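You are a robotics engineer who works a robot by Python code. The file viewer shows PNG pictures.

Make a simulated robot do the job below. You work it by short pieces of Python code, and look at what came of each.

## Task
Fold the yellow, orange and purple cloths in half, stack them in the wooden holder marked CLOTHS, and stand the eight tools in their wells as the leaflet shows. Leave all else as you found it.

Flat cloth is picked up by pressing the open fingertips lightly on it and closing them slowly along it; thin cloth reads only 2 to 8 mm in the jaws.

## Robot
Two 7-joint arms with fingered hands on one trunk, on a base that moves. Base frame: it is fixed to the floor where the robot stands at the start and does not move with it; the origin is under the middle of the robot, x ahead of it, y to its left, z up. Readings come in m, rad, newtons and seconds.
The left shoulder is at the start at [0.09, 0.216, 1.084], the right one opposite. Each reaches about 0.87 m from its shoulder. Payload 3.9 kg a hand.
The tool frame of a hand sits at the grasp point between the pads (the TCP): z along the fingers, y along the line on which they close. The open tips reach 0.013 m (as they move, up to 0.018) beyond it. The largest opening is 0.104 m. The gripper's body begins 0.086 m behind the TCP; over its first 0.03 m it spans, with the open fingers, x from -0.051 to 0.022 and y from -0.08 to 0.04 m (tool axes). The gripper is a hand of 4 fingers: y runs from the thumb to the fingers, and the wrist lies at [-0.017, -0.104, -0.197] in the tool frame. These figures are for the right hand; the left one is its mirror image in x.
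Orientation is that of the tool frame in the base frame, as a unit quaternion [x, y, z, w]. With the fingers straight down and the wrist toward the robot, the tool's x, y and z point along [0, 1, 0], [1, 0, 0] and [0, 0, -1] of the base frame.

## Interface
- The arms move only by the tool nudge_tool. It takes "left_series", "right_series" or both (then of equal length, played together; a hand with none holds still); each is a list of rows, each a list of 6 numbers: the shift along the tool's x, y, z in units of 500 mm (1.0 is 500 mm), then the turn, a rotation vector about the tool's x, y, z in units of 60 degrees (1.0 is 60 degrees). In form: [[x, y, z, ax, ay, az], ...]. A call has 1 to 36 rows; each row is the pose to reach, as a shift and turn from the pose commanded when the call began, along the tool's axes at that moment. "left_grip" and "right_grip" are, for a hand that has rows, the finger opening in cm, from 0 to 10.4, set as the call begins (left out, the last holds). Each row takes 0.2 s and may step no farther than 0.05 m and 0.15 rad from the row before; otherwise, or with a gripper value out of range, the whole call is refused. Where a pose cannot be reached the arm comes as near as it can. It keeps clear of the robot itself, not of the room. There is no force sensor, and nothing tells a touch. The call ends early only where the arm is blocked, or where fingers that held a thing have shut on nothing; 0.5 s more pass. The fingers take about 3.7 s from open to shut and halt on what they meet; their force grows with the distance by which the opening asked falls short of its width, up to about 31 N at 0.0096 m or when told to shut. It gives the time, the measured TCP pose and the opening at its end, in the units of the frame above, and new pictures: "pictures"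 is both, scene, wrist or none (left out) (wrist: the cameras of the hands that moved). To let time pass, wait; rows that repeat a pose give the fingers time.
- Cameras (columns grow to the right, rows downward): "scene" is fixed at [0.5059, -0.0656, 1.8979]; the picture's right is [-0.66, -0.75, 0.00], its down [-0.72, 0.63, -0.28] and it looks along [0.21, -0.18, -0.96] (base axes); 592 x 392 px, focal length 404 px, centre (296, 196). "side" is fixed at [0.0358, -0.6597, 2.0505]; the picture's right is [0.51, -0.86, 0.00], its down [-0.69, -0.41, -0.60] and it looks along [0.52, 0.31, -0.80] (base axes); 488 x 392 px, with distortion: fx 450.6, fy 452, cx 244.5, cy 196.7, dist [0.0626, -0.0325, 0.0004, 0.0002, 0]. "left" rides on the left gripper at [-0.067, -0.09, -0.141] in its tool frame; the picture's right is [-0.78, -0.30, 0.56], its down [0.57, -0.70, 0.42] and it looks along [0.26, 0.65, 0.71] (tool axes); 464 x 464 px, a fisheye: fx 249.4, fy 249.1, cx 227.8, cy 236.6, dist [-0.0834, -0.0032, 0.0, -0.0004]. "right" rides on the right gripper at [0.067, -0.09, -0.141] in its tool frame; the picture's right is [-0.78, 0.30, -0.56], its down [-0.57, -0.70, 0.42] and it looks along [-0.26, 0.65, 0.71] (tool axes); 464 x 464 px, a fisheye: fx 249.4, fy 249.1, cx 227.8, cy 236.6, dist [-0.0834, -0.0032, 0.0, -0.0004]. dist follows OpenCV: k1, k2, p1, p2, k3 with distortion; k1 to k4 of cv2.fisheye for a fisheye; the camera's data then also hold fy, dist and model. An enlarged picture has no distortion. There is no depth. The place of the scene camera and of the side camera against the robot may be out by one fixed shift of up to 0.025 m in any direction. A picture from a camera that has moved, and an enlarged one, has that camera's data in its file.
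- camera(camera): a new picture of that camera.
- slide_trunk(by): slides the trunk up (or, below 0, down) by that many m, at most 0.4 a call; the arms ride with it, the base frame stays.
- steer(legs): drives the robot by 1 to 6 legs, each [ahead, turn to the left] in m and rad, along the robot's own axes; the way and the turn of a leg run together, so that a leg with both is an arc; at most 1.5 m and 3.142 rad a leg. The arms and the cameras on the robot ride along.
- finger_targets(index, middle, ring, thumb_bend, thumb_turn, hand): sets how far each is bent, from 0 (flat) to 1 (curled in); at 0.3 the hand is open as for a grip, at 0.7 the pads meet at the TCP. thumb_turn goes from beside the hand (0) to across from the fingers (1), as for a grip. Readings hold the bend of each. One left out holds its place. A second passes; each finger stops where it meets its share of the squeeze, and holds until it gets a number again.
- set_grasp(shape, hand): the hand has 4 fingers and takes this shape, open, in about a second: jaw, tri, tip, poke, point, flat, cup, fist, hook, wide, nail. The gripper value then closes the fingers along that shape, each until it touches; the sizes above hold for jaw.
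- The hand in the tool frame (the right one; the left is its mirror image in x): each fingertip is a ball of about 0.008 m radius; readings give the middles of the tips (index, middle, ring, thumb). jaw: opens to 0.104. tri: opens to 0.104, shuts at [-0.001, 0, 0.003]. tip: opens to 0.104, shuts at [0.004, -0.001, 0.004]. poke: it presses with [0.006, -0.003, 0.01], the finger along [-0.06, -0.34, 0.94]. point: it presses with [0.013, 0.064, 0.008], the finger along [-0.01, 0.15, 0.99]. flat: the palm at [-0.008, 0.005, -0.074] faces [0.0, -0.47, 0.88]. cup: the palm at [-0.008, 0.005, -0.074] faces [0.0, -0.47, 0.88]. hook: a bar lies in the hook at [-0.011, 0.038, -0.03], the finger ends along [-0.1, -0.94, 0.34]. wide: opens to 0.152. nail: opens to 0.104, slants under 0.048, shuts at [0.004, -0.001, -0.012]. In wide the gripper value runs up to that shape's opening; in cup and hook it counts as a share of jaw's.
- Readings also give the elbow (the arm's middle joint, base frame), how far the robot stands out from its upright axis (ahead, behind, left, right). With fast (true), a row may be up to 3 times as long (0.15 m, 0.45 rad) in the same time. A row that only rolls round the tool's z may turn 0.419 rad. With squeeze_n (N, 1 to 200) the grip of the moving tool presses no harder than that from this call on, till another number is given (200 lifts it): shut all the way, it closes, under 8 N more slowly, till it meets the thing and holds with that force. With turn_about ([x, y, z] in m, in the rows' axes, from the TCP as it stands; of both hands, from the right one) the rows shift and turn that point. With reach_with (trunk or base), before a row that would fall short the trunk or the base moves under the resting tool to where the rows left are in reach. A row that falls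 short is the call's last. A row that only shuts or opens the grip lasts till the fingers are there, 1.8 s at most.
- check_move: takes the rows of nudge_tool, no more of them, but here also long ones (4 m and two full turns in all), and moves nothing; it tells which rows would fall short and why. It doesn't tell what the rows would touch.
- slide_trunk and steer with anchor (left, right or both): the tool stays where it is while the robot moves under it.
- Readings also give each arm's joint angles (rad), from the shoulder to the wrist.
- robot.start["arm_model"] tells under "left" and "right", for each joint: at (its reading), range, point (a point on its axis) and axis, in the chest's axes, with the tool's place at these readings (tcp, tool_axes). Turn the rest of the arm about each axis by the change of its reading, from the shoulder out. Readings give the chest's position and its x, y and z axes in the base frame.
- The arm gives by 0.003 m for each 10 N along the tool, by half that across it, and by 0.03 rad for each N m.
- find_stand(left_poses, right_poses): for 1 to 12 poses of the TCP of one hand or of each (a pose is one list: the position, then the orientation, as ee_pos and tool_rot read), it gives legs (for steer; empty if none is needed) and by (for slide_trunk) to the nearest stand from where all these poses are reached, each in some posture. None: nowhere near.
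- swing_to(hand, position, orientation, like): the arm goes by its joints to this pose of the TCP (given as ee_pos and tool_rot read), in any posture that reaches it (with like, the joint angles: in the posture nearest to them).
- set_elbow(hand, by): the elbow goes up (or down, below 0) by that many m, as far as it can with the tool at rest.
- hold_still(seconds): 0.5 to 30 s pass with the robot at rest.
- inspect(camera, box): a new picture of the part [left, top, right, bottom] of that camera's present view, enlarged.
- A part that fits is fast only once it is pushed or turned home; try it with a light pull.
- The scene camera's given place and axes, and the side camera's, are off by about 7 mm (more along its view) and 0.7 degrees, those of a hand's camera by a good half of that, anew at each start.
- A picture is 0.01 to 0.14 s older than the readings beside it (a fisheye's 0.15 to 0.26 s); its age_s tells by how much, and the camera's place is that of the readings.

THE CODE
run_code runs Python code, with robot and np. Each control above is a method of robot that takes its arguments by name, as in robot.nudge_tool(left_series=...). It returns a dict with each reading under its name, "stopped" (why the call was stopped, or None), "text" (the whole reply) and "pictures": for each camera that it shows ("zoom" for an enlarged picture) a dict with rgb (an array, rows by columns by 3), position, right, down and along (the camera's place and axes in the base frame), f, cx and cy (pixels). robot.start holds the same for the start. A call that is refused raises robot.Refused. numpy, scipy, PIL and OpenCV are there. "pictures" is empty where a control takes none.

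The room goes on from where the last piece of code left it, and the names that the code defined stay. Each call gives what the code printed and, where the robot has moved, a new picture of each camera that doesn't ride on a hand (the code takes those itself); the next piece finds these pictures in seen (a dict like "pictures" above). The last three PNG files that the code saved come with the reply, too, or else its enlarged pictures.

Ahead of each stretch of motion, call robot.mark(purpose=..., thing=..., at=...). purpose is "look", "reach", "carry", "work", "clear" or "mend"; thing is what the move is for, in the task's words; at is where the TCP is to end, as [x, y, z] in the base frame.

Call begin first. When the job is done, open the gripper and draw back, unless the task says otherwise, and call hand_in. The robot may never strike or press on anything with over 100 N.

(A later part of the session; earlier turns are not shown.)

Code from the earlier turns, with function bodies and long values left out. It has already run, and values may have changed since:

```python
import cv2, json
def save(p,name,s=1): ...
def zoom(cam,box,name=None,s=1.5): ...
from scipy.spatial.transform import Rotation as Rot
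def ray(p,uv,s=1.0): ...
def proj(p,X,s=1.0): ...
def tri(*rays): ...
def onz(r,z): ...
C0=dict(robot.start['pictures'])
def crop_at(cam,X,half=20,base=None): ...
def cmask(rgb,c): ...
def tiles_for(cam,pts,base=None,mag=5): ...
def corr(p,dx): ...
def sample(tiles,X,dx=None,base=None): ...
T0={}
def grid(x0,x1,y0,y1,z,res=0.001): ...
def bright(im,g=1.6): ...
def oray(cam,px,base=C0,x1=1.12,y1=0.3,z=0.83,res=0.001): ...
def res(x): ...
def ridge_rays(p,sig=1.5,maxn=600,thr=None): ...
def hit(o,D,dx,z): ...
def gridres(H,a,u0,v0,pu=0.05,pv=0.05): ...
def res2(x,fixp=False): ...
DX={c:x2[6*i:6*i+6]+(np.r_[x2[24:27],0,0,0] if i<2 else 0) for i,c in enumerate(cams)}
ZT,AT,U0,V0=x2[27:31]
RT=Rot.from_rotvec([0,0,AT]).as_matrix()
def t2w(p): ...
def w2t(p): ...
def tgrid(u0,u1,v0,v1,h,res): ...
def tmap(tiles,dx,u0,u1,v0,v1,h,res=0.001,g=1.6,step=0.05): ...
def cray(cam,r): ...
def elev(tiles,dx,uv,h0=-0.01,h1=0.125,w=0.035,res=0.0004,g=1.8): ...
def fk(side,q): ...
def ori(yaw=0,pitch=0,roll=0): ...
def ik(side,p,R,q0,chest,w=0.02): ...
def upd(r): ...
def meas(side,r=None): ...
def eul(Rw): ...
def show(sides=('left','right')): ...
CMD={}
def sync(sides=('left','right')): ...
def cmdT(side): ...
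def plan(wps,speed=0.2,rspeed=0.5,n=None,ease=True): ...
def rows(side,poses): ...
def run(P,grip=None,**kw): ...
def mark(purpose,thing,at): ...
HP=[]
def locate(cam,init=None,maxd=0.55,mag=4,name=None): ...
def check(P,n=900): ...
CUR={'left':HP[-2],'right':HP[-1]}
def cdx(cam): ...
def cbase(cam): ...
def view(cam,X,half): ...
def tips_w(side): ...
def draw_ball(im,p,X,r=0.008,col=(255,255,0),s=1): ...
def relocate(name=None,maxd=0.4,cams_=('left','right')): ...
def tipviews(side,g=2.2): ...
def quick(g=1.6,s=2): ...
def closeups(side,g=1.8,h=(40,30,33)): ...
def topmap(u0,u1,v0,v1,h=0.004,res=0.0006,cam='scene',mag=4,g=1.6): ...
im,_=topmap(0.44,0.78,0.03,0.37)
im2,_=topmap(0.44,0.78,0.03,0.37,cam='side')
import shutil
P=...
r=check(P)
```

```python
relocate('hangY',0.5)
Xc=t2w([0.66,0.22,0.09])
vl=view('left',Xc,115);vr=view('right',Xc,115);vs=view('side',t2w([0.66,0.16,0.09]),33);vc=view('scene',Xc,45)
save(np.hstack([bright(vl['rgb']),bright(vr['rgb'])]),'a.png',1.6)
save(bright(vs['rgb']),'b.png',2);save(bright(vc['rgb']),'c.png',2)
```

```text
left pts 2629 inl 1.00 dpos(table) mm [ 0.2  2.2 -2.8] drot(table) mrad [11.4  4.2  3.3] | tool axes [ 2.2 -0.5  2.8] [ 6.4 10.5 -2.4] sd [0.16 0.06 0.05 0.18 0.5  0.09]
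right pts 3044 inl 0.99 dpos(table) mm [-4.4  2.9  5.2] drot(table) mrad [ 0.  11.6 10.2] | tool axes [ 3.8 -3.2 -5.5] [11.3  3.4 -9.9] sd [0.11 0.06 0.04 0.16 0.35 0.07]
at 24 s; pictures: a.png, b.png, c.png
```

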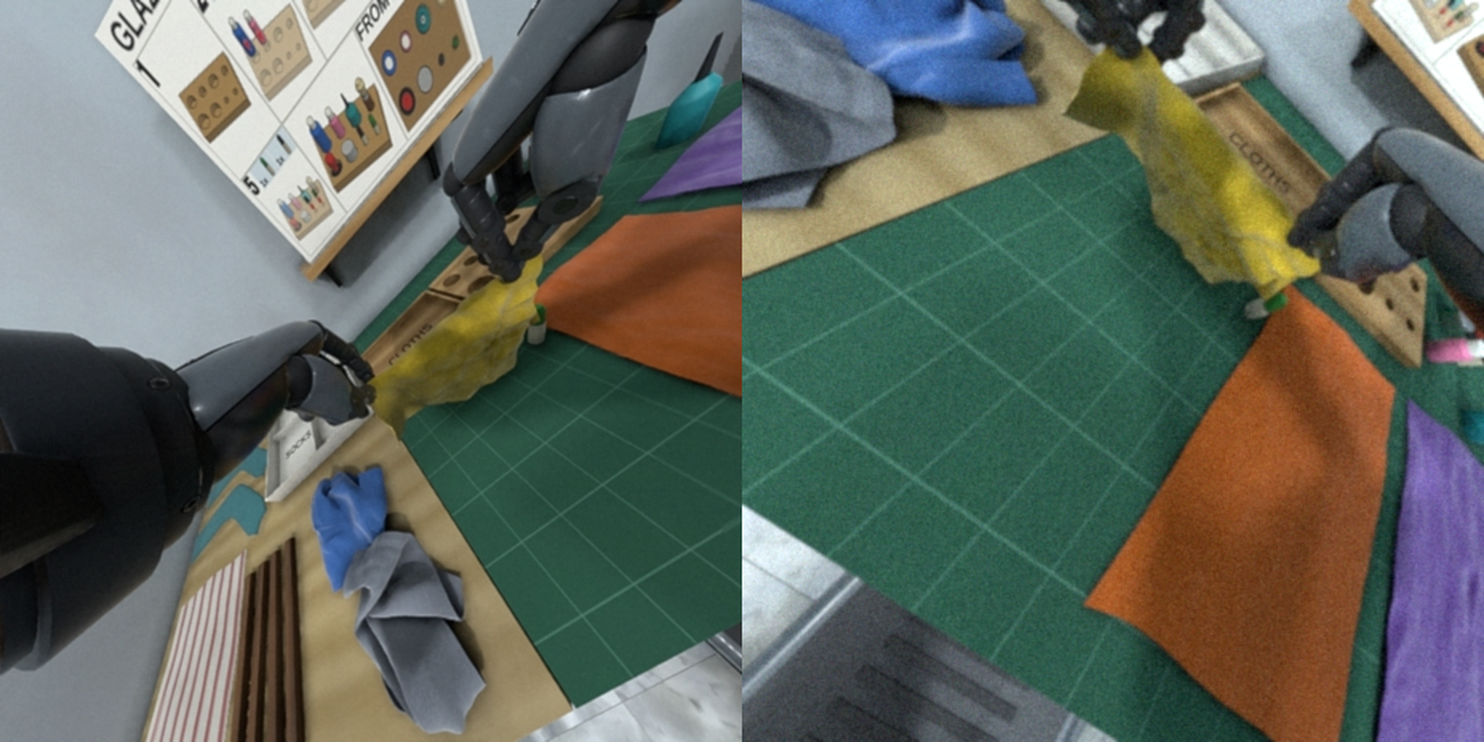

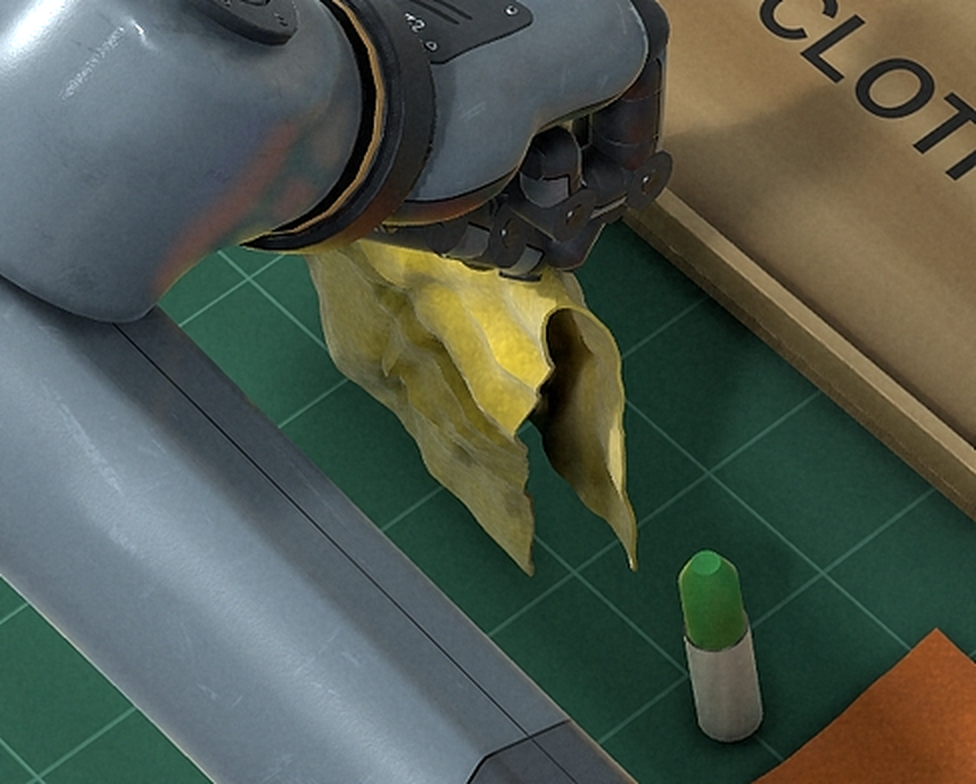

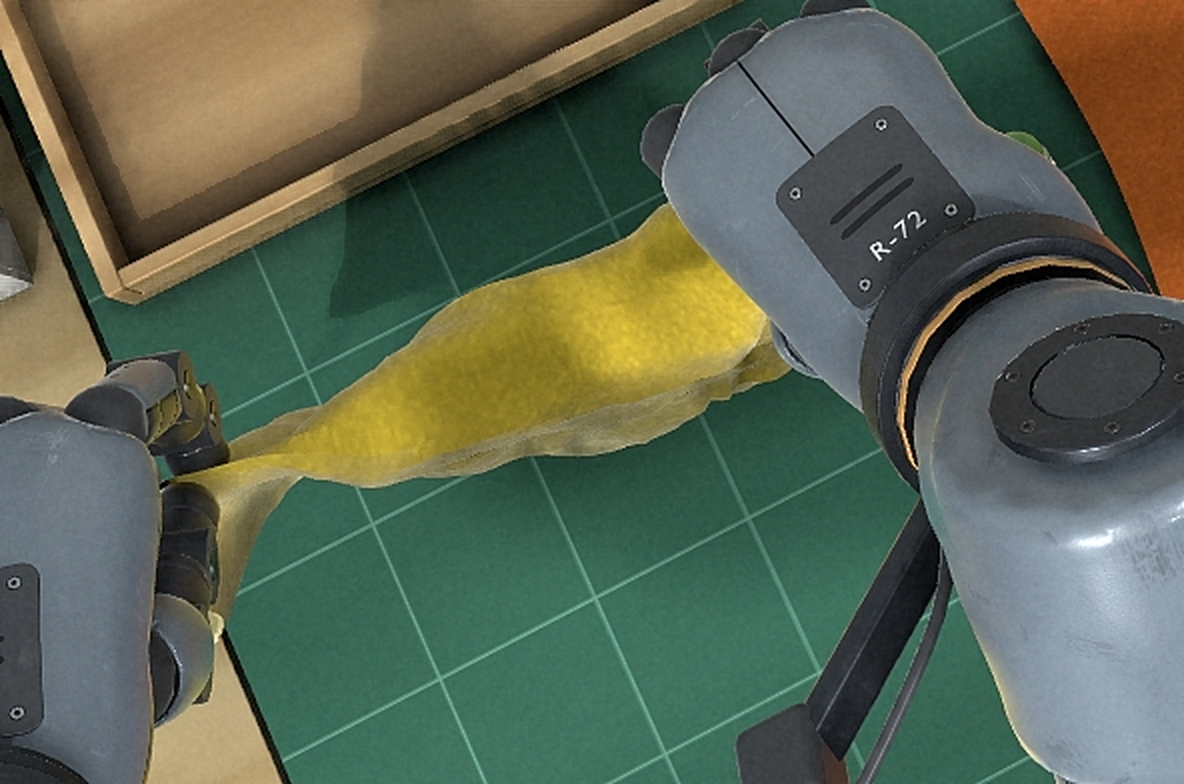

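```python
bl=corr(CUR['left']['base'],CUR['left']['dx']);br=corr(CUR['right']['base'],CUR['right']['dx'])
X,e=tri(ray(bl,(425,530),1.6),ray(br,(91,300),1.6),ray(vc,(216,640),2));print('nearL',w2t(X),np.round(e,4))
for nm,uv in(('nearR',(530,574)),('farR',(634,570))):
    print(nm,[np.round(w2t(onz(ray(vs,uv,2),ZT+h)),3) for h in(0.04,0.05,0.06,0.07)])
v1=view('left',t2w([0.66,0.13,0.06]),40);v2=view('right',t2w([0.66,0.13,0.06]),40);v3=view('right',t2w([0.65,0.30,0.09]),45)
ims=[]
for v in(v1,v2,v3):
    im=bright(v['rgb']).copy()
    if v is not v3:
        for uv,col in(((530,574),(255,0,0)),((634,570),(0,255,255))):
            for h in np.arange(0.03,0.091,0.01):
                q=proj(v,onz(ray(vs,uv,2),ZT+h))[0];cv2.circle(im,(int(q[0]),int(q[1])),2,col,-1);cv2.putText(im,'%d'%round(h*100),(int(q[0])+3,int(q[1])),0,0.4,col)
    ims.append(im)
save(np.hstack(ims),'a.png')
```

```text
nearL [0.65  0.337 0.089] [0.0016 0.0012 0.0011]
nearR [array([0.647, 0.14 , 0.04 ]), array([0.644, 0.133, 0.05 ]), array([0.64 , 0.127, 0.06 ]), array([0.636, 0.121, 0.07 ])]
farR [array([0.668, 0.121, 0.04 ]), array([0.665, 0.115, 0.05 ]), array([0.661, 0.108, 0.06 ]), array([0.657, 0.102, 0.07 ])]
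at 24 s; pictures: a.png
```

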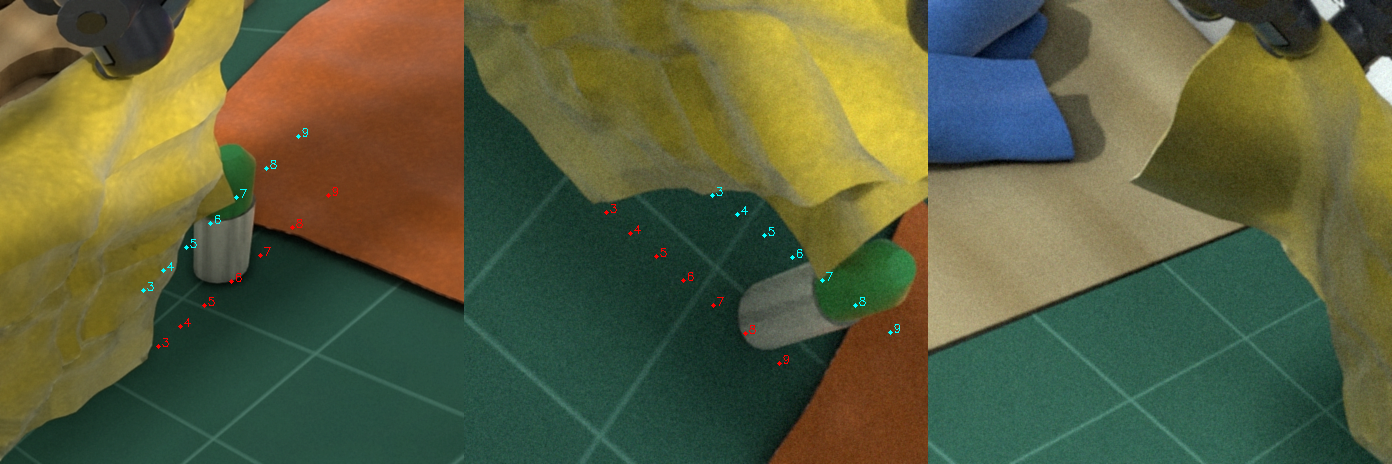

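```python
def pair(mid,rot,half,pl=0,pr=0,toe=12,dh=0):
    a=np.radians(rot);d=np.array([-np.sin(a),np.cos(a),0])
    return (np.array(mid)+half*d+[0,0,dh],[rot-toe,pl,0]),(np.array(mid)-half*d-[0,0,dh],[rot+toe,pr,0])
def both(l): return {'left':[a for a,b in l],'right':[b for a,b in l]}
def cat(*Ps): return {k:sum([P[k] for P in Ps],[]) for k in Ps[0]}
def chain(*segs):
    """several plans in a row, from the present command"""
    keep=dict(CMD);out=[]
    for wps,kw in segs:
        P=plan(wps,**kw);out.append(P)
        for k in P: CMD[k]=P[k][-1]
    CMD.update(keep);return cat(*out)
for u0,pl,pr in[(0.565,-15,-5),(0.565,-22,-5),(0.575,-20,0)]:
    P=chain((both([pair([u0,0.261,0.165],-14,0.087,pl,pr)]),dict(speed=0.12)),
        (both([pair([u0+0.045,0.25,0.125],-14,0.087,pl,pr),pair([0.705,0.227,0.035],-14,0.087,-12,-8)]),dict(speed=0.09)))
    r=check(P)
```

```text
check(21 rows): every row is in reach
check(21 rows): every row is in reach
check(21 rows): every row is in reach
at 24 s; pictures: scene, side
```

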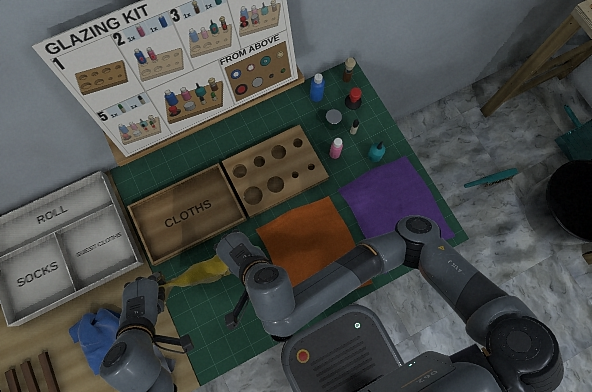

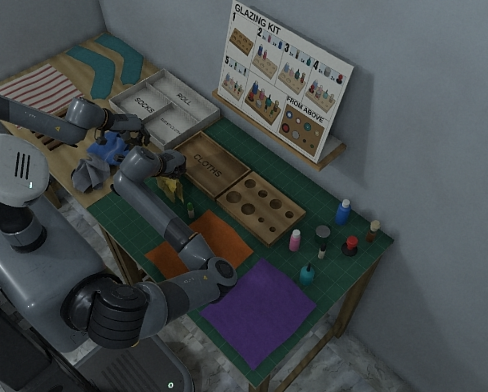

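```python
mark('mend','yellow cloth (fold came out skewed; lay it down to take it anew)',[0.705,0.232,0.035])
P=chain((both([pair([0.565,0.266,0.168],-14,0.087,-15,-5)]),dict(speed=0.12)),
        (both([pair([0.61,0.255,0.127],-14,0.087,-15,-5),pair([0.705,0.232,0.035],-14,0.087,-12,-8)]),dict(speed=0.09)))
run(P);show();quick()
im,_=topmap(0.48,0.80,0.05,0.42);im2,_=topmap(0.48,0.80,0.05,0.42,cam='side')
save(np.hstack([im,im2]),'b.png')
```

```text
left 21 rows; meas-cmd mm (table axes) [0.2 0.6 0.7] rot deg [-0.03 -0.13  0.08]
right 21 rows; meas-cmd mm (table axes) [-0.5  1.2  0.6] rot deg [-0.26 -0.08 -0.  ]
t 29.1 stopped None base [0.1792, -0.04, -0.251] chest [0.1826 0.0045 0.387 ]
left tcp [0.7262 0.317  0.0357] ypr [-25.9 -11.9   0. ] gap 0.0042 elbow [0.36 0.49 0.3 ] q [0.422, 1.25, -0.681, 1.906, 1.129, -0.995, 0.225]
    bend [0.6, 0.75, 1.0, 0.79, 1.0] tips [[-0.0088, 0.0209, 0.0039], [0.0101, -0.0065, -0.0021], [0.0302, -0.004, -0.0639], [-0.0039, 0.0068, -0.0028]]
right tcp [0.6835 0.1488 0.0356] ypr [-2.  -7.9 -0.3] gap 0.0 elbow [ 0.54 -0.21  0.3 ] q [1.227, 0.276, -1.508, 1.625, 0.703, -1.433, 1.754]
    bend [0.72, 0.71, 1.0, 0.73, 1.0] tips [[0.006, -0.0028, 0.0021], [-0.0113, 0.0081, 0.0012], [-0.0301, -0.0055, -0.0635], [-0.0043, 0.0005, -0.0013]]
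at 29 s; pictures: scene, side, a.png, b.png
```

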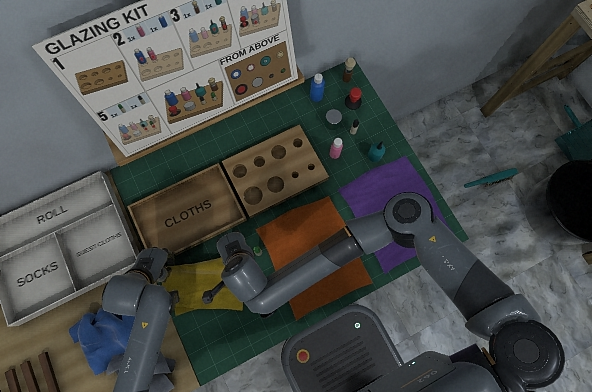

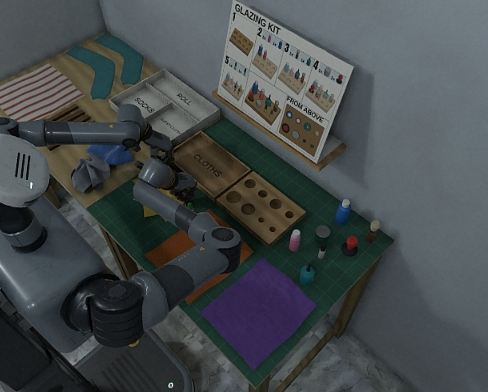

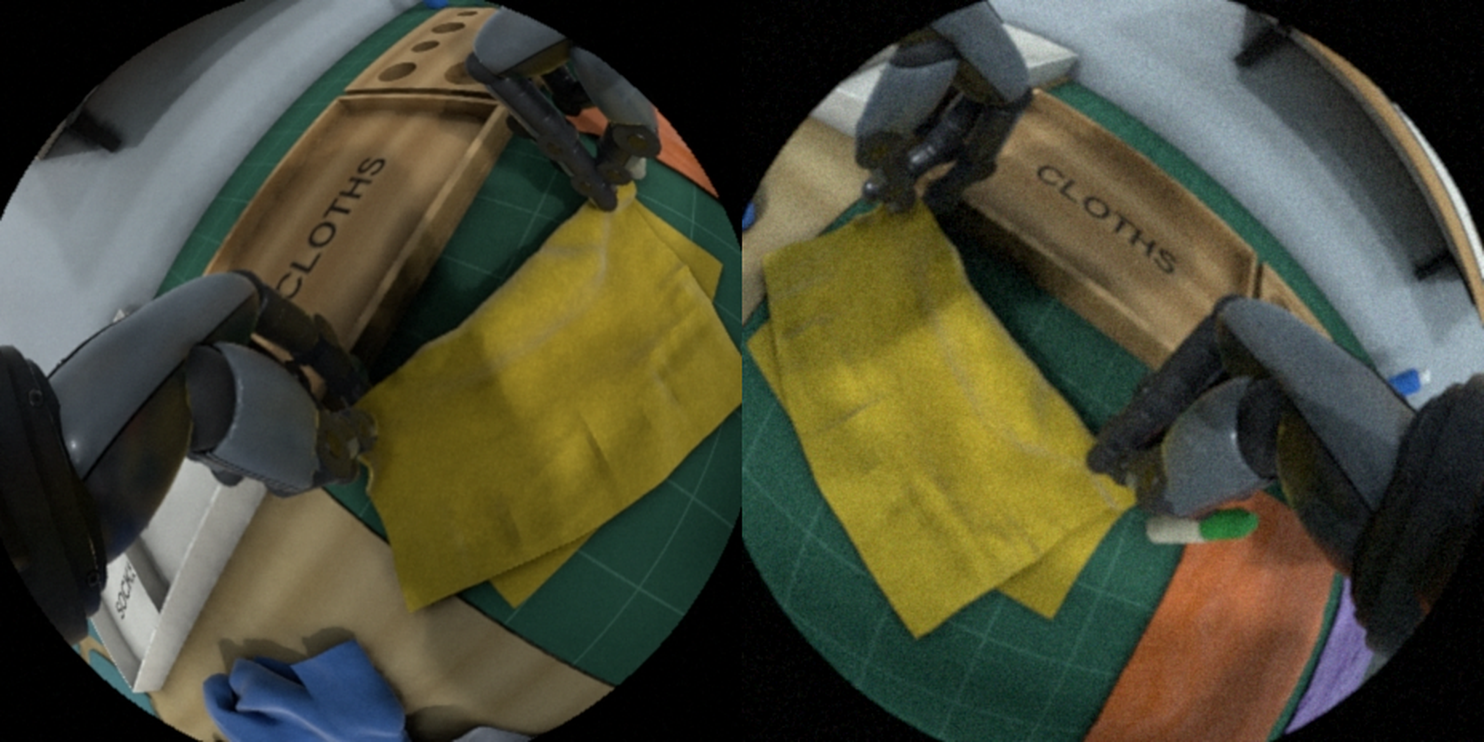

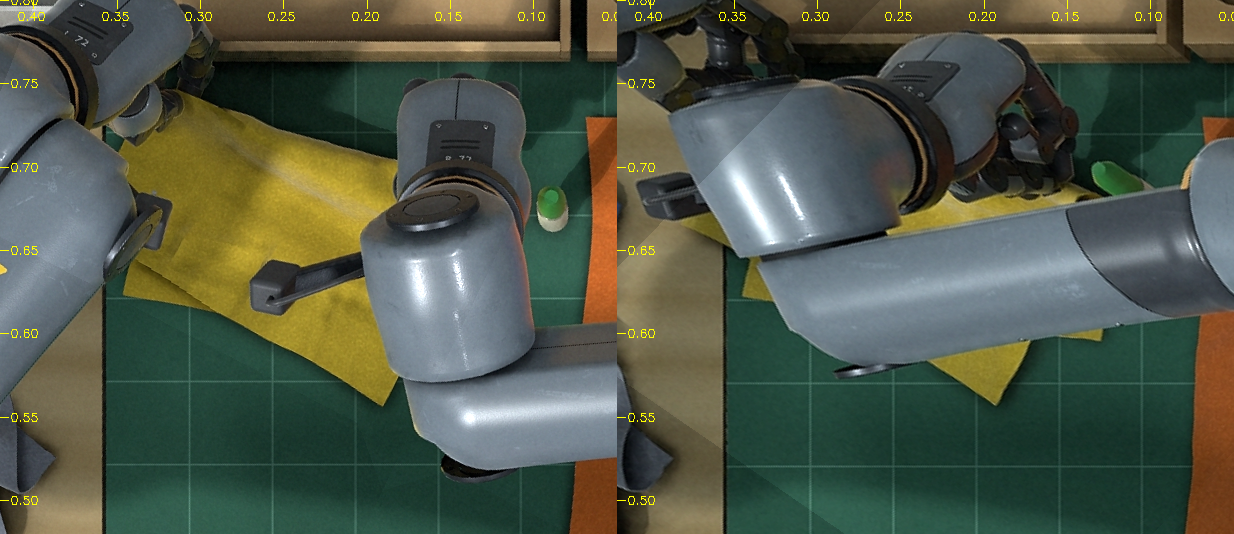

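```python
relocate('layY',0.45)
v1=view('left',t2w([0.64,0.365,0.0]),45);v2=view('right',t2w([0.64,0.365,0.0]),39);v3=view('right',t2w([0.58,0.16,0.0]),50)
save(np.hstack([bright(v['rgb']) for v in(v1,v2,v3)]),'a.png')
im=tmap(CUR['left']['tiles'],CUR['left']['dx'],0.5,0.78,0.08,0.45,0.004,0.0006);im2=tmap(CUR['right']['tiles'],CUR['right']['dx'],0.5,0.78,0.08,0.45,0.004,0.0006)
save(np.hstack([im,im2]),'b.png')
im=tmap(T0['scene'],DX['scene'],0.42,0.80,0.28,0.48,0.0,0.0005);im2=tmap(T0['left'],DX['left'],0.42,0.80,0.28,0.48,0.0,0.0005);im3=tmap(HP[4]['tiles'],HP[4]['dx'],0.42,0.80,0.28,0.48,0.0,0.0005)
save(np.hstack([im,im2,im3]),'c.png')
```

```text
left pts 4211 inl 0.99 dpos(table) mm [-1.4  3.1 -3.5] drot(table) mrad [ 8.7 10.  -0.3] | tool axes [ 2.1 -1.9  3.9] [12.8  3.4 -0.4] sd [0.02 0.04 0.03 0.16 0.07 0.07]
right pts 3719 inl 0.99 dpos(table) mm [-4.3  3.4  4.5] drot(table) mrad [ 5.   8.  10.7] | tool axes [ 3.2 -5.  -3.9] [  8.2   3.2 -11.3] sd [0.03 0.06 0.02 0.29 0.1  0.06]
at 29 s; pictures: a.png, b.png, c.png
```

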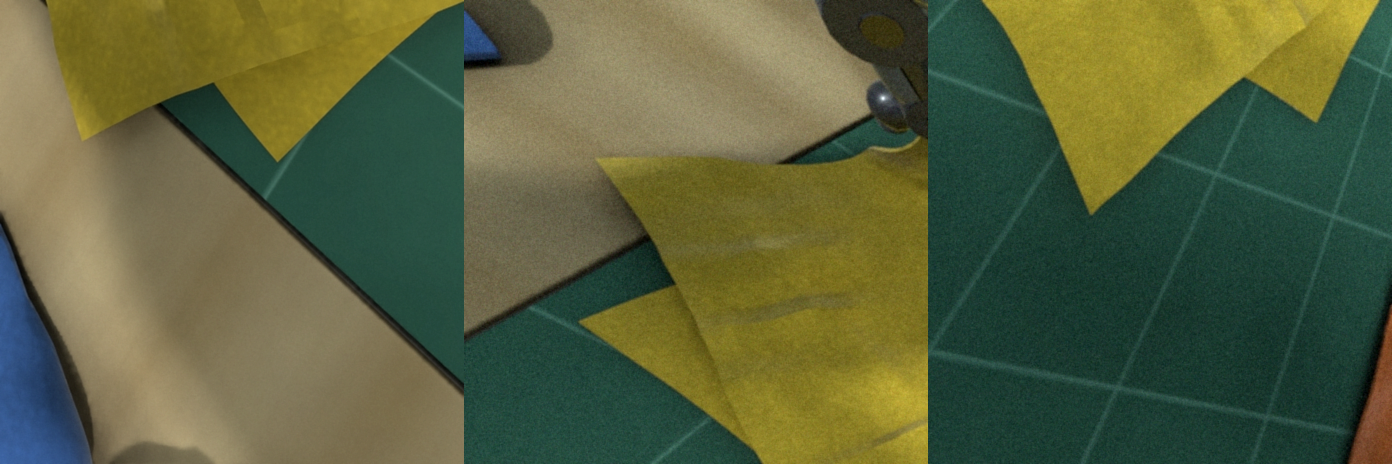

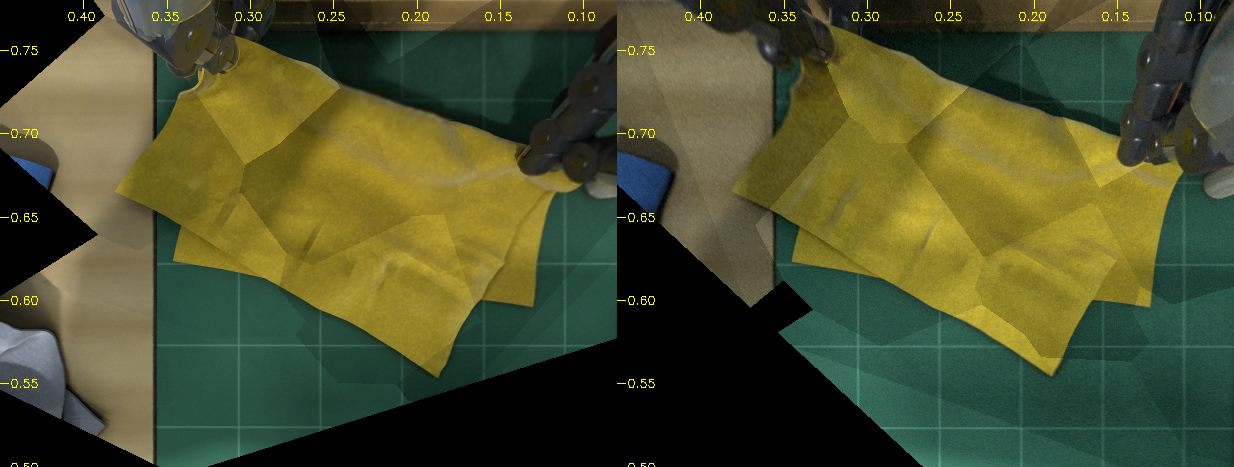

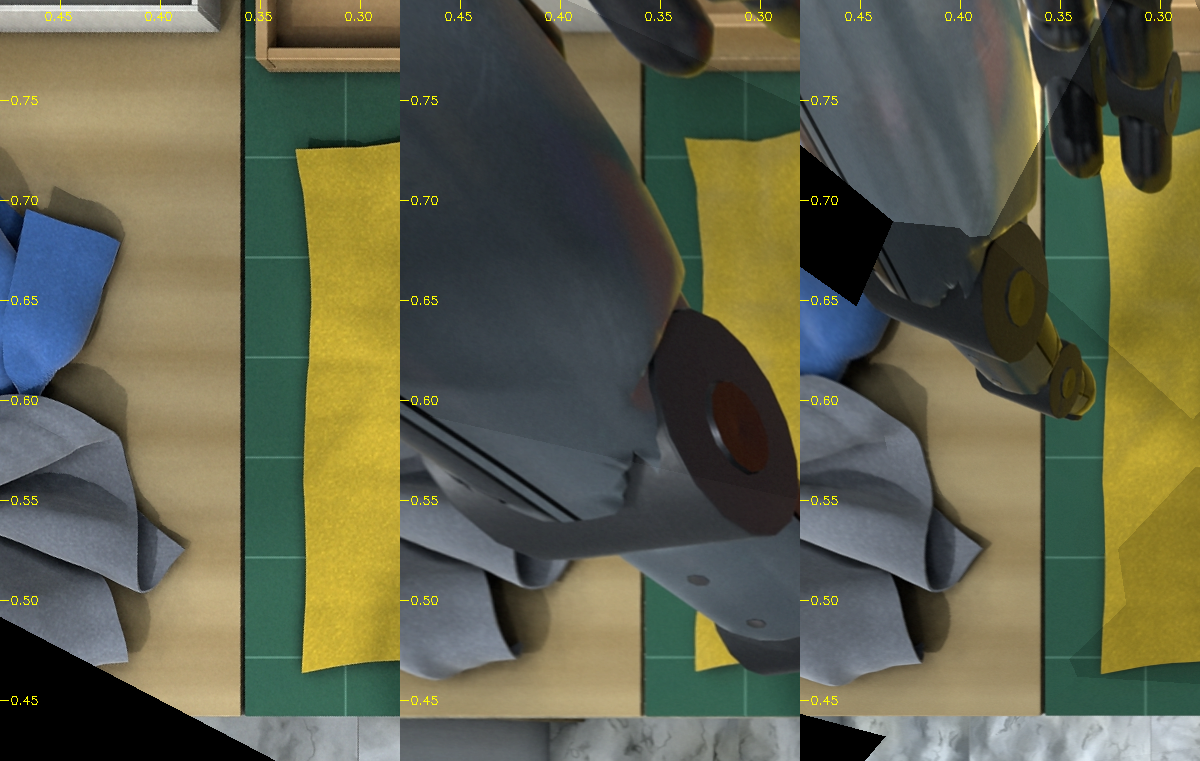

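```python
mark('mend','yellow cloth (let go, then to its two top corners)',[0.627,0.275,0.055])
pl,el=cmdT('left');pr,er=cmdT('right')
P0={'left':[CMD['left']]*4,'right':[CMD['right']]*4}
P1=plan({'left':[(pl+[0,0,0.035],el),([0.70,0.335,0.08],[-15,-5,0]),([0.675,0.352,0.05],[-5,0,0])],
         'right':[(pr+[0,0.003,0.04],er),([0.63,0.175,0.085],[15,-3,0]),([0.578,0.197,0.05],[45,0,0])]},speed=0.12)
P=cat(P0,P1);r=check(P)
if 'every row is in reach' in r['text']:
    run(P,grip=2.9);show();quick()
    relocate('hoverY2',0.45)
    im=tmap(CUR['left']['tiles'],CUR['left']['dx'],0.5,0.78,0.08,0.45,0.004,0.0006);im2=tmap(CUR['right']['tiles'],CUR['right']['dx'],0.5,0.78,0.08,0.45,0.004,0.0006)
    im3,_=topmap(0.5,0.78,0.08,0.45);im4,_=topmap(0.5,0.78,0.08,0.45,cam='side')
    save(np.vstack([np.hstack([im,im2]),np.hstack([im3,im4])]),'b.png')
```

```text
check(17 rows): every row is in reach
left 17 rows; meas-cmd mm (table axes) [-0.1  0.8  1.4] rot deg [ 0.32  0.03 -0.02]
right 17 rows; meas-cmd mm (table axes) [-0.8  0.7  0.1] rot deg [-0.28 -0.16 -0.14]
t 33.8 stopped None base [0.1792, -0.04, -0.251] chest [0.1827 0.0046 0.3878]
left tcp [0.6749 0.3528 0.0514] ypr [-5.  -0.1  0.3] gap 0.0299 elbow [0.26 0.52 0.34] q [-0.091, 1.468, -0.415, 2.18, 0.668, -0.737, 0.871]
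    bend [0.59, 0.59, 0.95, 0.58, 1.0] tips [[-0.0094, 0.0223, 0.0042], [0.0109, 0.0222, 0.0036], [0.0302, -0.0071, -0.0539], [0.0001, -0.0225, 0.0033]]
right tcp [0.5772 0.1977 0.0501] ypr [44.9 -0.1 -0.3] gap 0.0278 elbow [ 0.55 -0.23  0.32] q [1.272, 0.367, -1.656, 1.937, 0.504, -1.084, 1.365]
    bend [0.59, 0.59, 0.95, 0.59, 1.0] tips [[0.0099, 0.0223, 0.0036], [-0.0103, 0.0225, 0.0039], [-0.0307, -0.0073, -0.0537], [0.0001, -0.0229, 0.0032]]
left pts 3503 inl 0.95 dpos(table) mm [-1.8  1.4 -4. ] drot(table) mrad [10.6  9.5  1.7] | tool axes [ 1.2 -1.9  4.1] [10.5  9.8 -1.7] sd [0.02 0.03 0.04 0.13 0.07 0.07]
right pts 4076 inl 1.00 dpos(table) mm [-8.2  0.   4.8] drot(table) mrad [-4.2 10.7  8.7] | tool axes [ 5.8 -5.8 -4.8] [10.5  4.6 -8.7] sd [0.05 0.06 0.03 0.23 0.26 0.11]
at 34 s; pictures: scene, side, a.png, b.png
```

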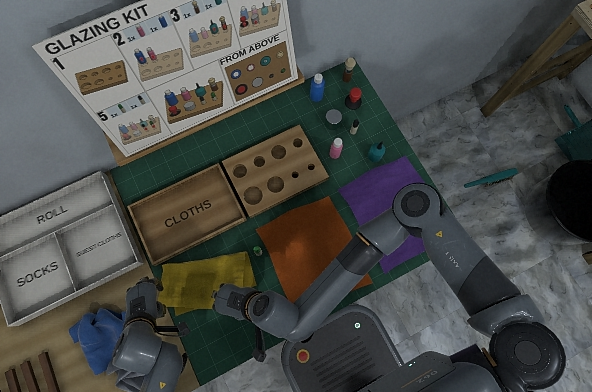

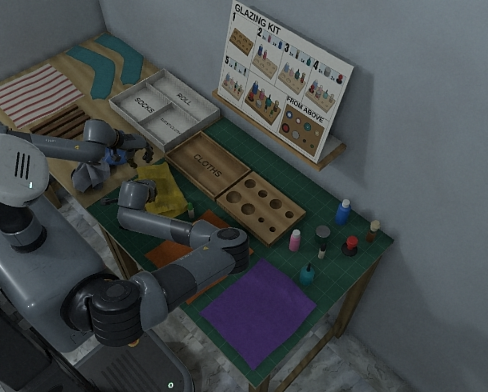

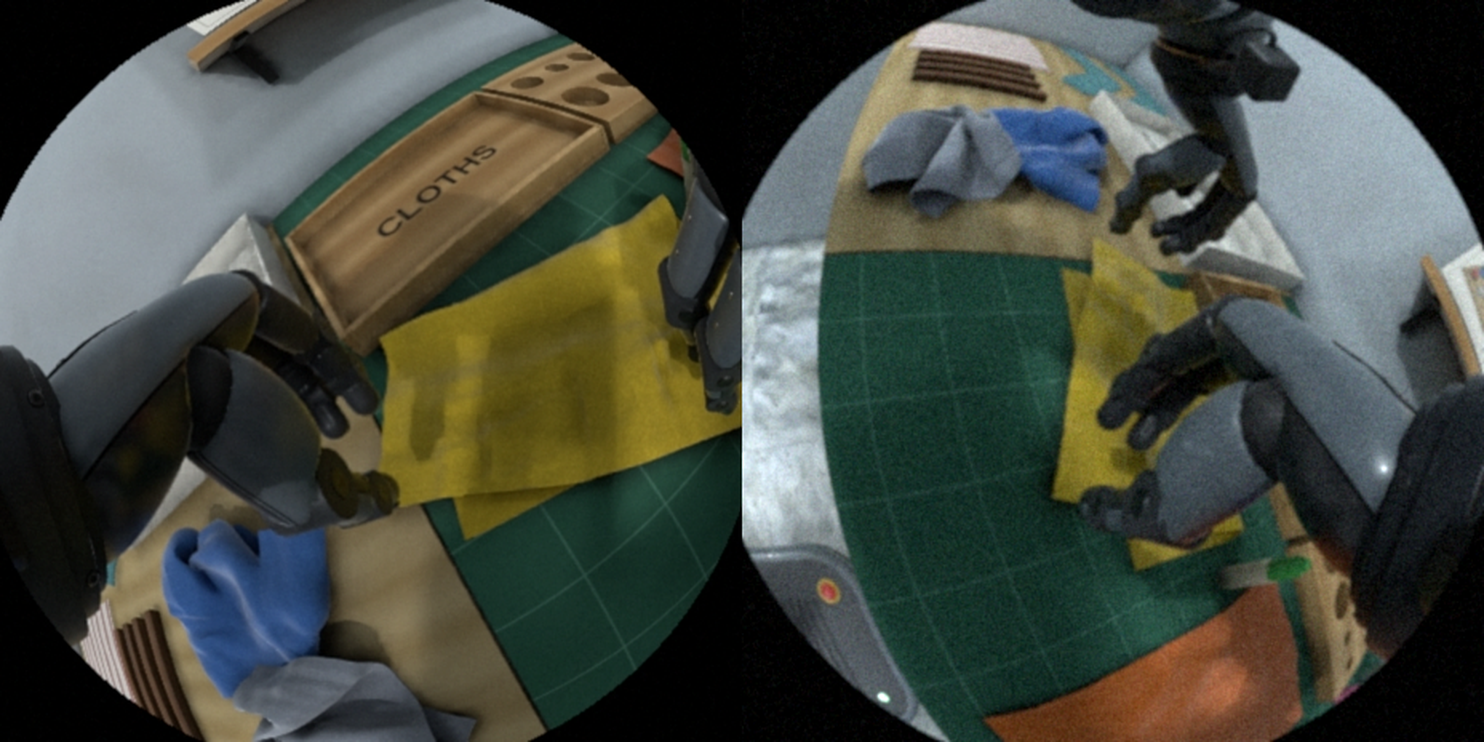

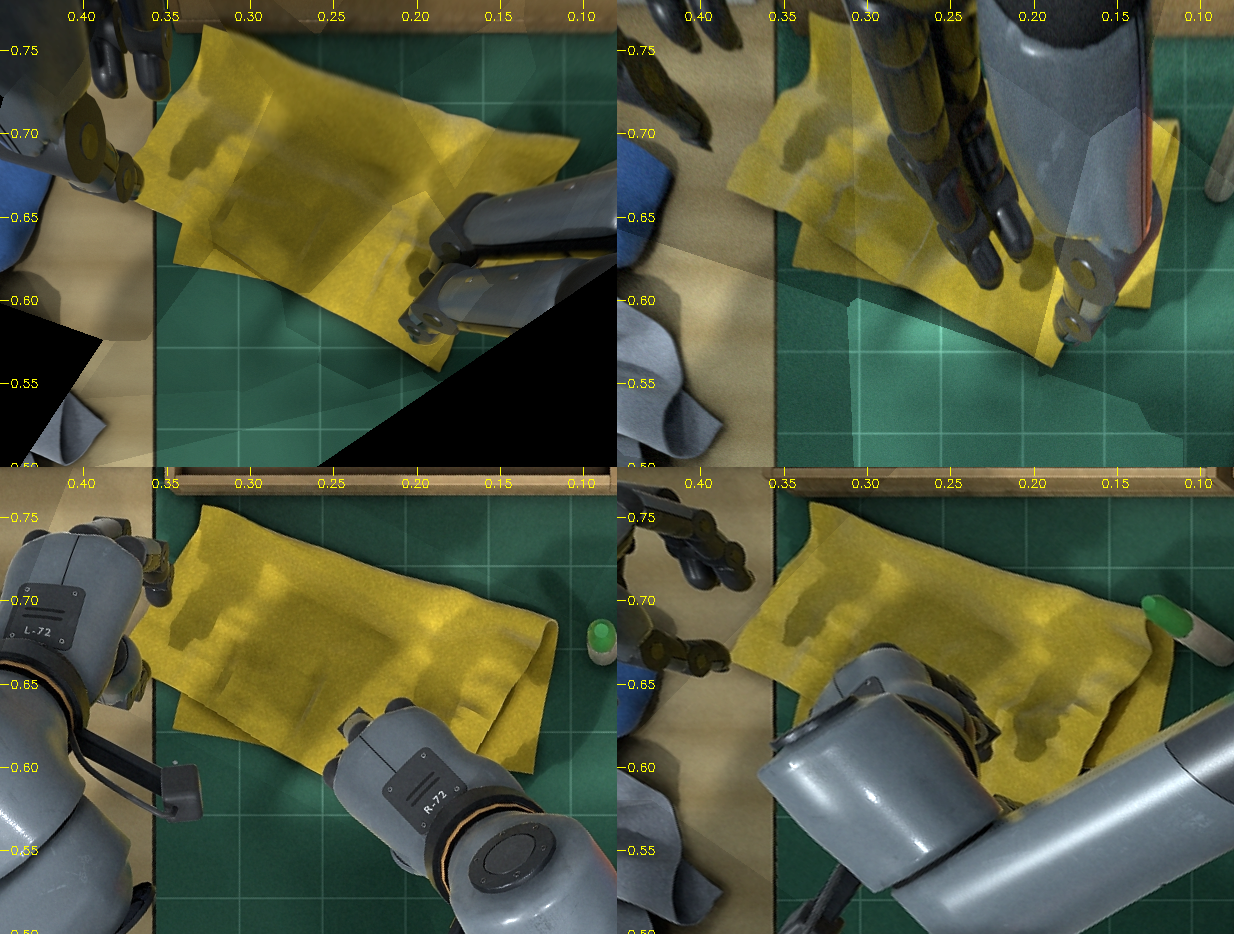

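```python
def campose(rec):
    b=corr(rec['base'],rec['dx']);return np.array(b['position']),np.stack([b['right'],b['down'],b['along']],1)
REF={}
for rec in HP:
    if rec.get('name')=='pressY':
        o,Rc=campose(rec);REF[rec['cam']]=(Rc.T@(rec['p']-o),Rc.T@rec['R'])
def true_pose(rec):
    o,Rc=campose(rec);t,Rr=REF[rec['cam']];return o+Rc@t,Rc@Rr
def terr(rec):
    p,R=true_pose(rec);return (p-rec['p'])@RT,np.degrees(Rot.from_matrix(R@rec['R'].T).as_rotvec()@RT)
for rec in HP: print(rec['cam'],rec.get('name'),np.round(w2t(rec['p']),3),'true-told mm',np.round(terr(rec)[0]*1000,1),'deg',np.round(terr(rec)[1],2))
HC={'left':0.0127,'right':0.0106}
def aim(side,p):
    """command that puts the true TCP at p, from the last camera fix"""
    e=terr(CUR[side])[0]+(CUR[side]['p']-CMD[side][0])@RT
    return np.array(p)-e
tl=aim('left',[0.678,0.354,HC['left']-0.0012]);tr=aim('right',[0.583,0.203,HC['right']-0.0012]);print(tl,tr)
mark('mend','yellow cloth (its two top corners)',[0.63,0.278,0.01])
P=plan({'left':[(tl+[0,0,0.012],[-5,0,0]),(tl,[-5,0,0])],'right':[(tr+[0,0,0.012],[60,0,0]),(tr,[60,0,0])]},speed=0.05)
run(P);show();relocate('pressY3',0.4)
for s_ in('left','right'): print(s_,'true',w2t(true_pose(CUR[s_])[0]))
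save(np.vstack([closeups('left'),closeups('right')]),'a.png')
```

```text
left start [0.493 0.114 0.267] true-told mm [ 3.6 -1.5  1.1] deg [-0.09 -0.19  0.11]
right start [ 0.467 -0.388  0.177] true-told mm [ 1.9 -5.3 -4. ] deg [-0.04  0.02 -0.48]
left stand [ 0.688 -0.008  0.266] true-told mm [ 3.7 -1.5 -0.2] deg [-0.09 -0.2   0.19]
right stand [ 0.538 -0.487  0.176] true-told mm [ 0.3 -4.2 -3.5] deg [-0.01  0.01 -0.49]
left hoverY [0.596 0.302 0.097] true-told mm [1.8 0.2 0.8] deg [ 0.05 -0.14 -0.06]
right hoverY [0.598 0.127 0.095] true-told mm [ 0.3 -3.6  0.2] deg [-0.17 -0.17 -0.07]
left pressY [0.596 0.302 0.013] true-told mm [ 0.  0. -0.] deg [ 0.  0. -0.]
right pressY [0.598 0.128 0.011] true-told mm [ 0. -0.  0.] deg [0. 0. 0.]
left pressY2 [0.596 0.302 0.012] true-told mm [0.  0.1 0.1] deg [ 0.05 -0.02 -0.16]
right pressY2 [0.598 0.128 0.01 ] true-told mm [-0.9 -1.   0.2] deg [-0.02 -0.    0.01]
left hangY [0.66  0.312 0.176] true-told mm [1.4 0.7 1.5] deg [ 0.06 -0.29  0.15]
right hangY [0.662 0.138 0.175] true-told mm [-0.2 -1.8 -1.2] deg [ 0.07 -0.06 -0.11]
left layY [0.726 0.317 0.036] true-told mm [-1.  -0.1 -0.8] deg [-0.17  0.29  0.05]
right layY [0.683 0.149 0.036] true-told mm [-2.  -2.2 -2.7] deg [-0.06 -0.23  0.09]
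left hoverY2 [0.675 0.353 0.051] true-told mm [-0.7 -0.3 -0.4] deg [-0.    0.04  0.03]
right hoverY2 [0.577 0.198 0.05 ] true-told mm [-2.4 -1.2 -2.1] deg [ 0.01 -0.05 -0.02]
[0.6787 0.3534 0.0106] [0.5862 0.2035 0.0114]
left 6 rows; meas-cmd mm (table axes) [0.3 1.3 2.8] rot deg [ 0.26 -0.22 -0.02]
right 6 rows; meas-cmd mm (table axes) [-0.6  0.4  1.7] rot deg [-0.02 -0.11 -0.16]
t 35.4 stopped None base [0.1792, -0.04, -0.251] chest [0.182  0.0041 0.3879]
left tcp [0.6791 0.3548 0.0134] ypr [-5.   0.2  0.3] gap 0.0299 elbow [0.27 0.51 0.31] q [-0.059, 1.354, -0.496, 2.089, 0.581, -0.716, 0.84]
    bend [0.59, 0.59, 0.95, 0.58, 1.0] tips [[-0.009, 0.0219, 0.0024], [0.0109, 0.0222, 0.0036], [0.0302, -0.0071, -0.0539], [0.0001, -0.0225, 0.0033]]
right tcp [0.5856 0.2039 0.0132] ypr [59.8  0.  -0.1] gap 0.0281 elbow [ 0.55 -0.23  0.31] q [1.262, 0.367, -1.714, 1.817, 0.545, -0.805, 1.108]
    bend [0.59, 0.59, 0.95, 0.59, 1.0] tips [[0.0099, 0.0223, 0.0036], [-0.0103, 0.0225, 0.0039], [-0.0307, -0.0073, -0.0537], [0.0001, -0.0229, 0.0032]]
left pts 3316 inl 0.95 dpos(table) mm [-1.7  1.7 -4.1] drot(table) mrad [10.8 13.  -0.3] | tool axes [ 1.5 -1.9  4.2] [13.9  9.7  0.4] sd [0.08 0.03 0.04 0.18 0.48 0.11]
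right pts 4925 inl 1.00 dpos(table) mm [-7.6 -0.5  5.1] drot(table) mrad [-6.9 11.1 11.8] | tool axes [ 6.3 -4.2 -5.1] [ 11.5   6.1 -11.8] sd [0.04 0.03 0.03 0.15 0.24 0.09]
left true [0.6782 0.3543 0.0125]
right true [0.5839 0.2046 0.0108]
at 35 s; pictures: scene, side, a.png
```

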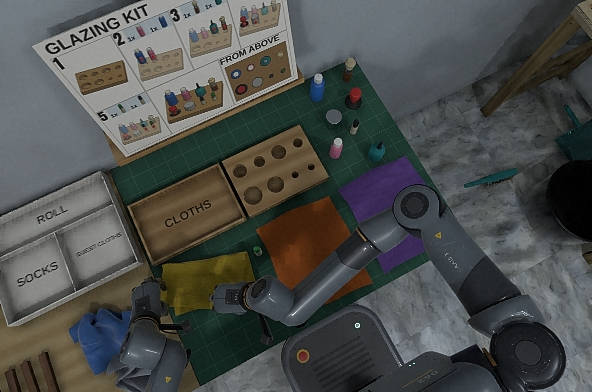

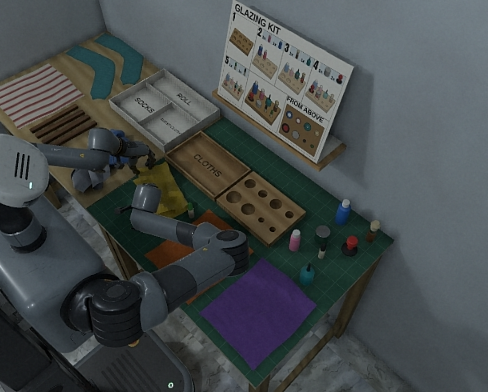

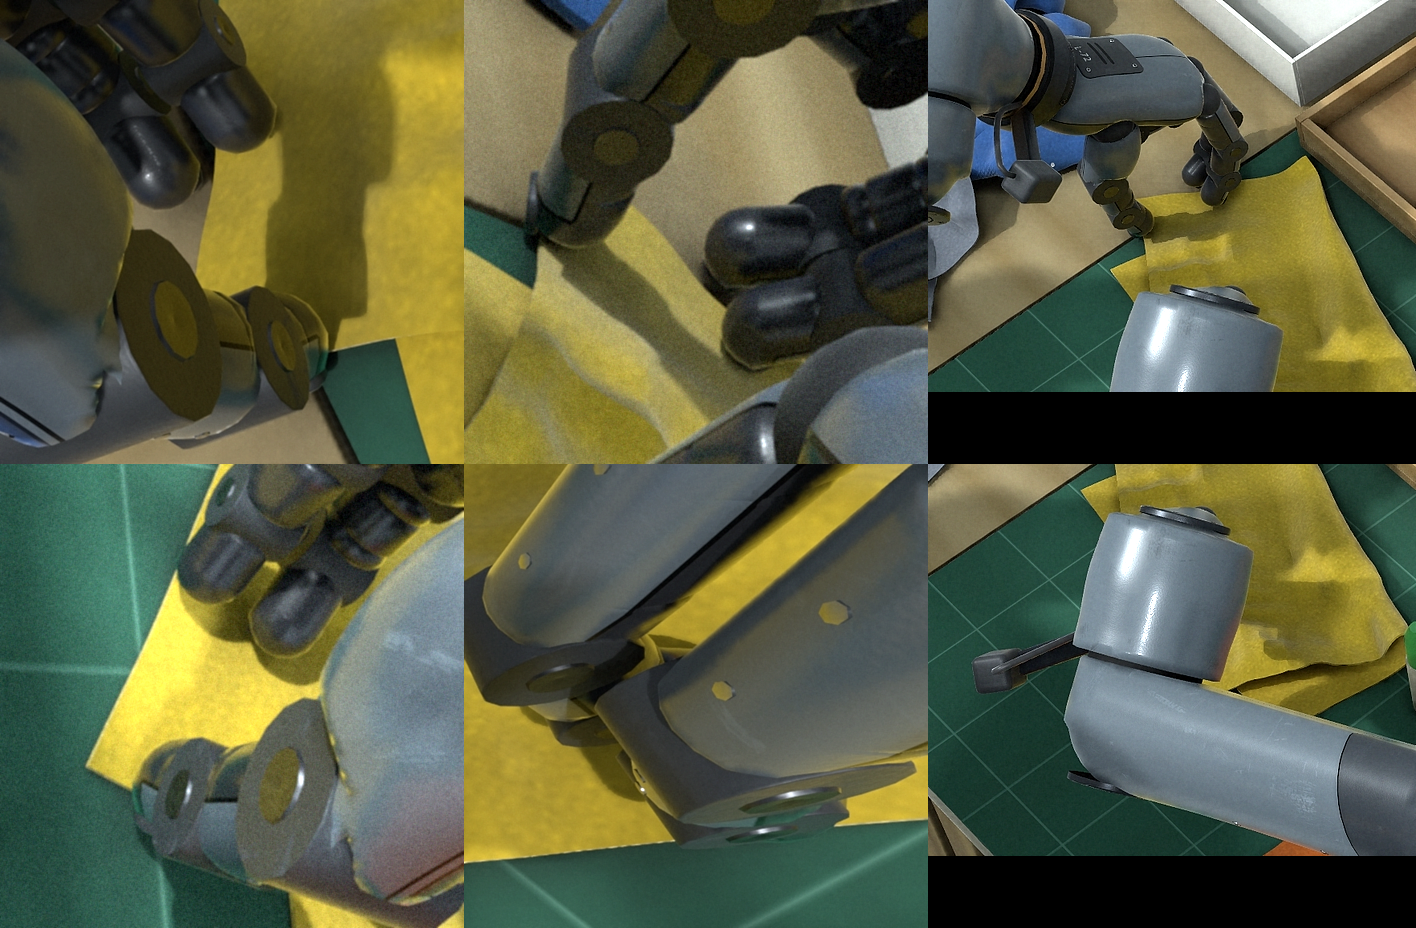

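```python
mark('mend','yellow cloth (pinch its two top corners)',[0.63,0.278,0.01])
P={k:[CMD[k]]*9 for k in('left','right')}
run(P,grip=0);show();quick()
save(np.vstack([closeups('left'),closeups('right')]),'b.png')
```

```text
left 9 rows; meas-cmd mm (table axes) [-0.6  1.6  2.3] rot deg [ 0.25 -0.06  0.07]
right 9 rows; meas-cmd mm (table axes) [-0.4  0.3  0.9] rot deg [ 0.    0.   -0.16]
t 39.1 stopped None base [0.1792, -0.04, -0.251] chest [0.1822 0.0043 0.3878]
left tcp [0.6782 0.355  0.0129] ypr [-4.9  0.   0.3] gap 0.0 elbow [0.27 0.51 0.31] q [-0.059, 1.354, -0.496, 2.089, 0.583, -0.717, 0.84]
    bend [0.68, 0.75, 1.0, 0.7, 1.0] tips [[-0.0082, 0.0125, 0.003], [0.0107, -0.0086, -0.0007], [0.0298, -0.0051, -0.0637], [-0.0003, 0.0059, -0.0006]]
right tcp [0.5857 0.2038 0.0124] ypr [59.8 -0.   0. ] gap 0.0 elbow [ 0.55 -0.23  0.31] q [1.262, 0.367, -1.714, 1.817, 0.546, -0.805, 1.108]
    bend [0.7, 0.72, 1.0, 0.7, 1.0] tips [[0.0069, 0.0028, 0.004], [-0.011, -0.0014, 0.0032], [-0.0301, -0.0037, -0.0638], [-0.0013, -0.003, 0.0024]]
at 39 s; pictures: scene, side, a.png, b.png
```

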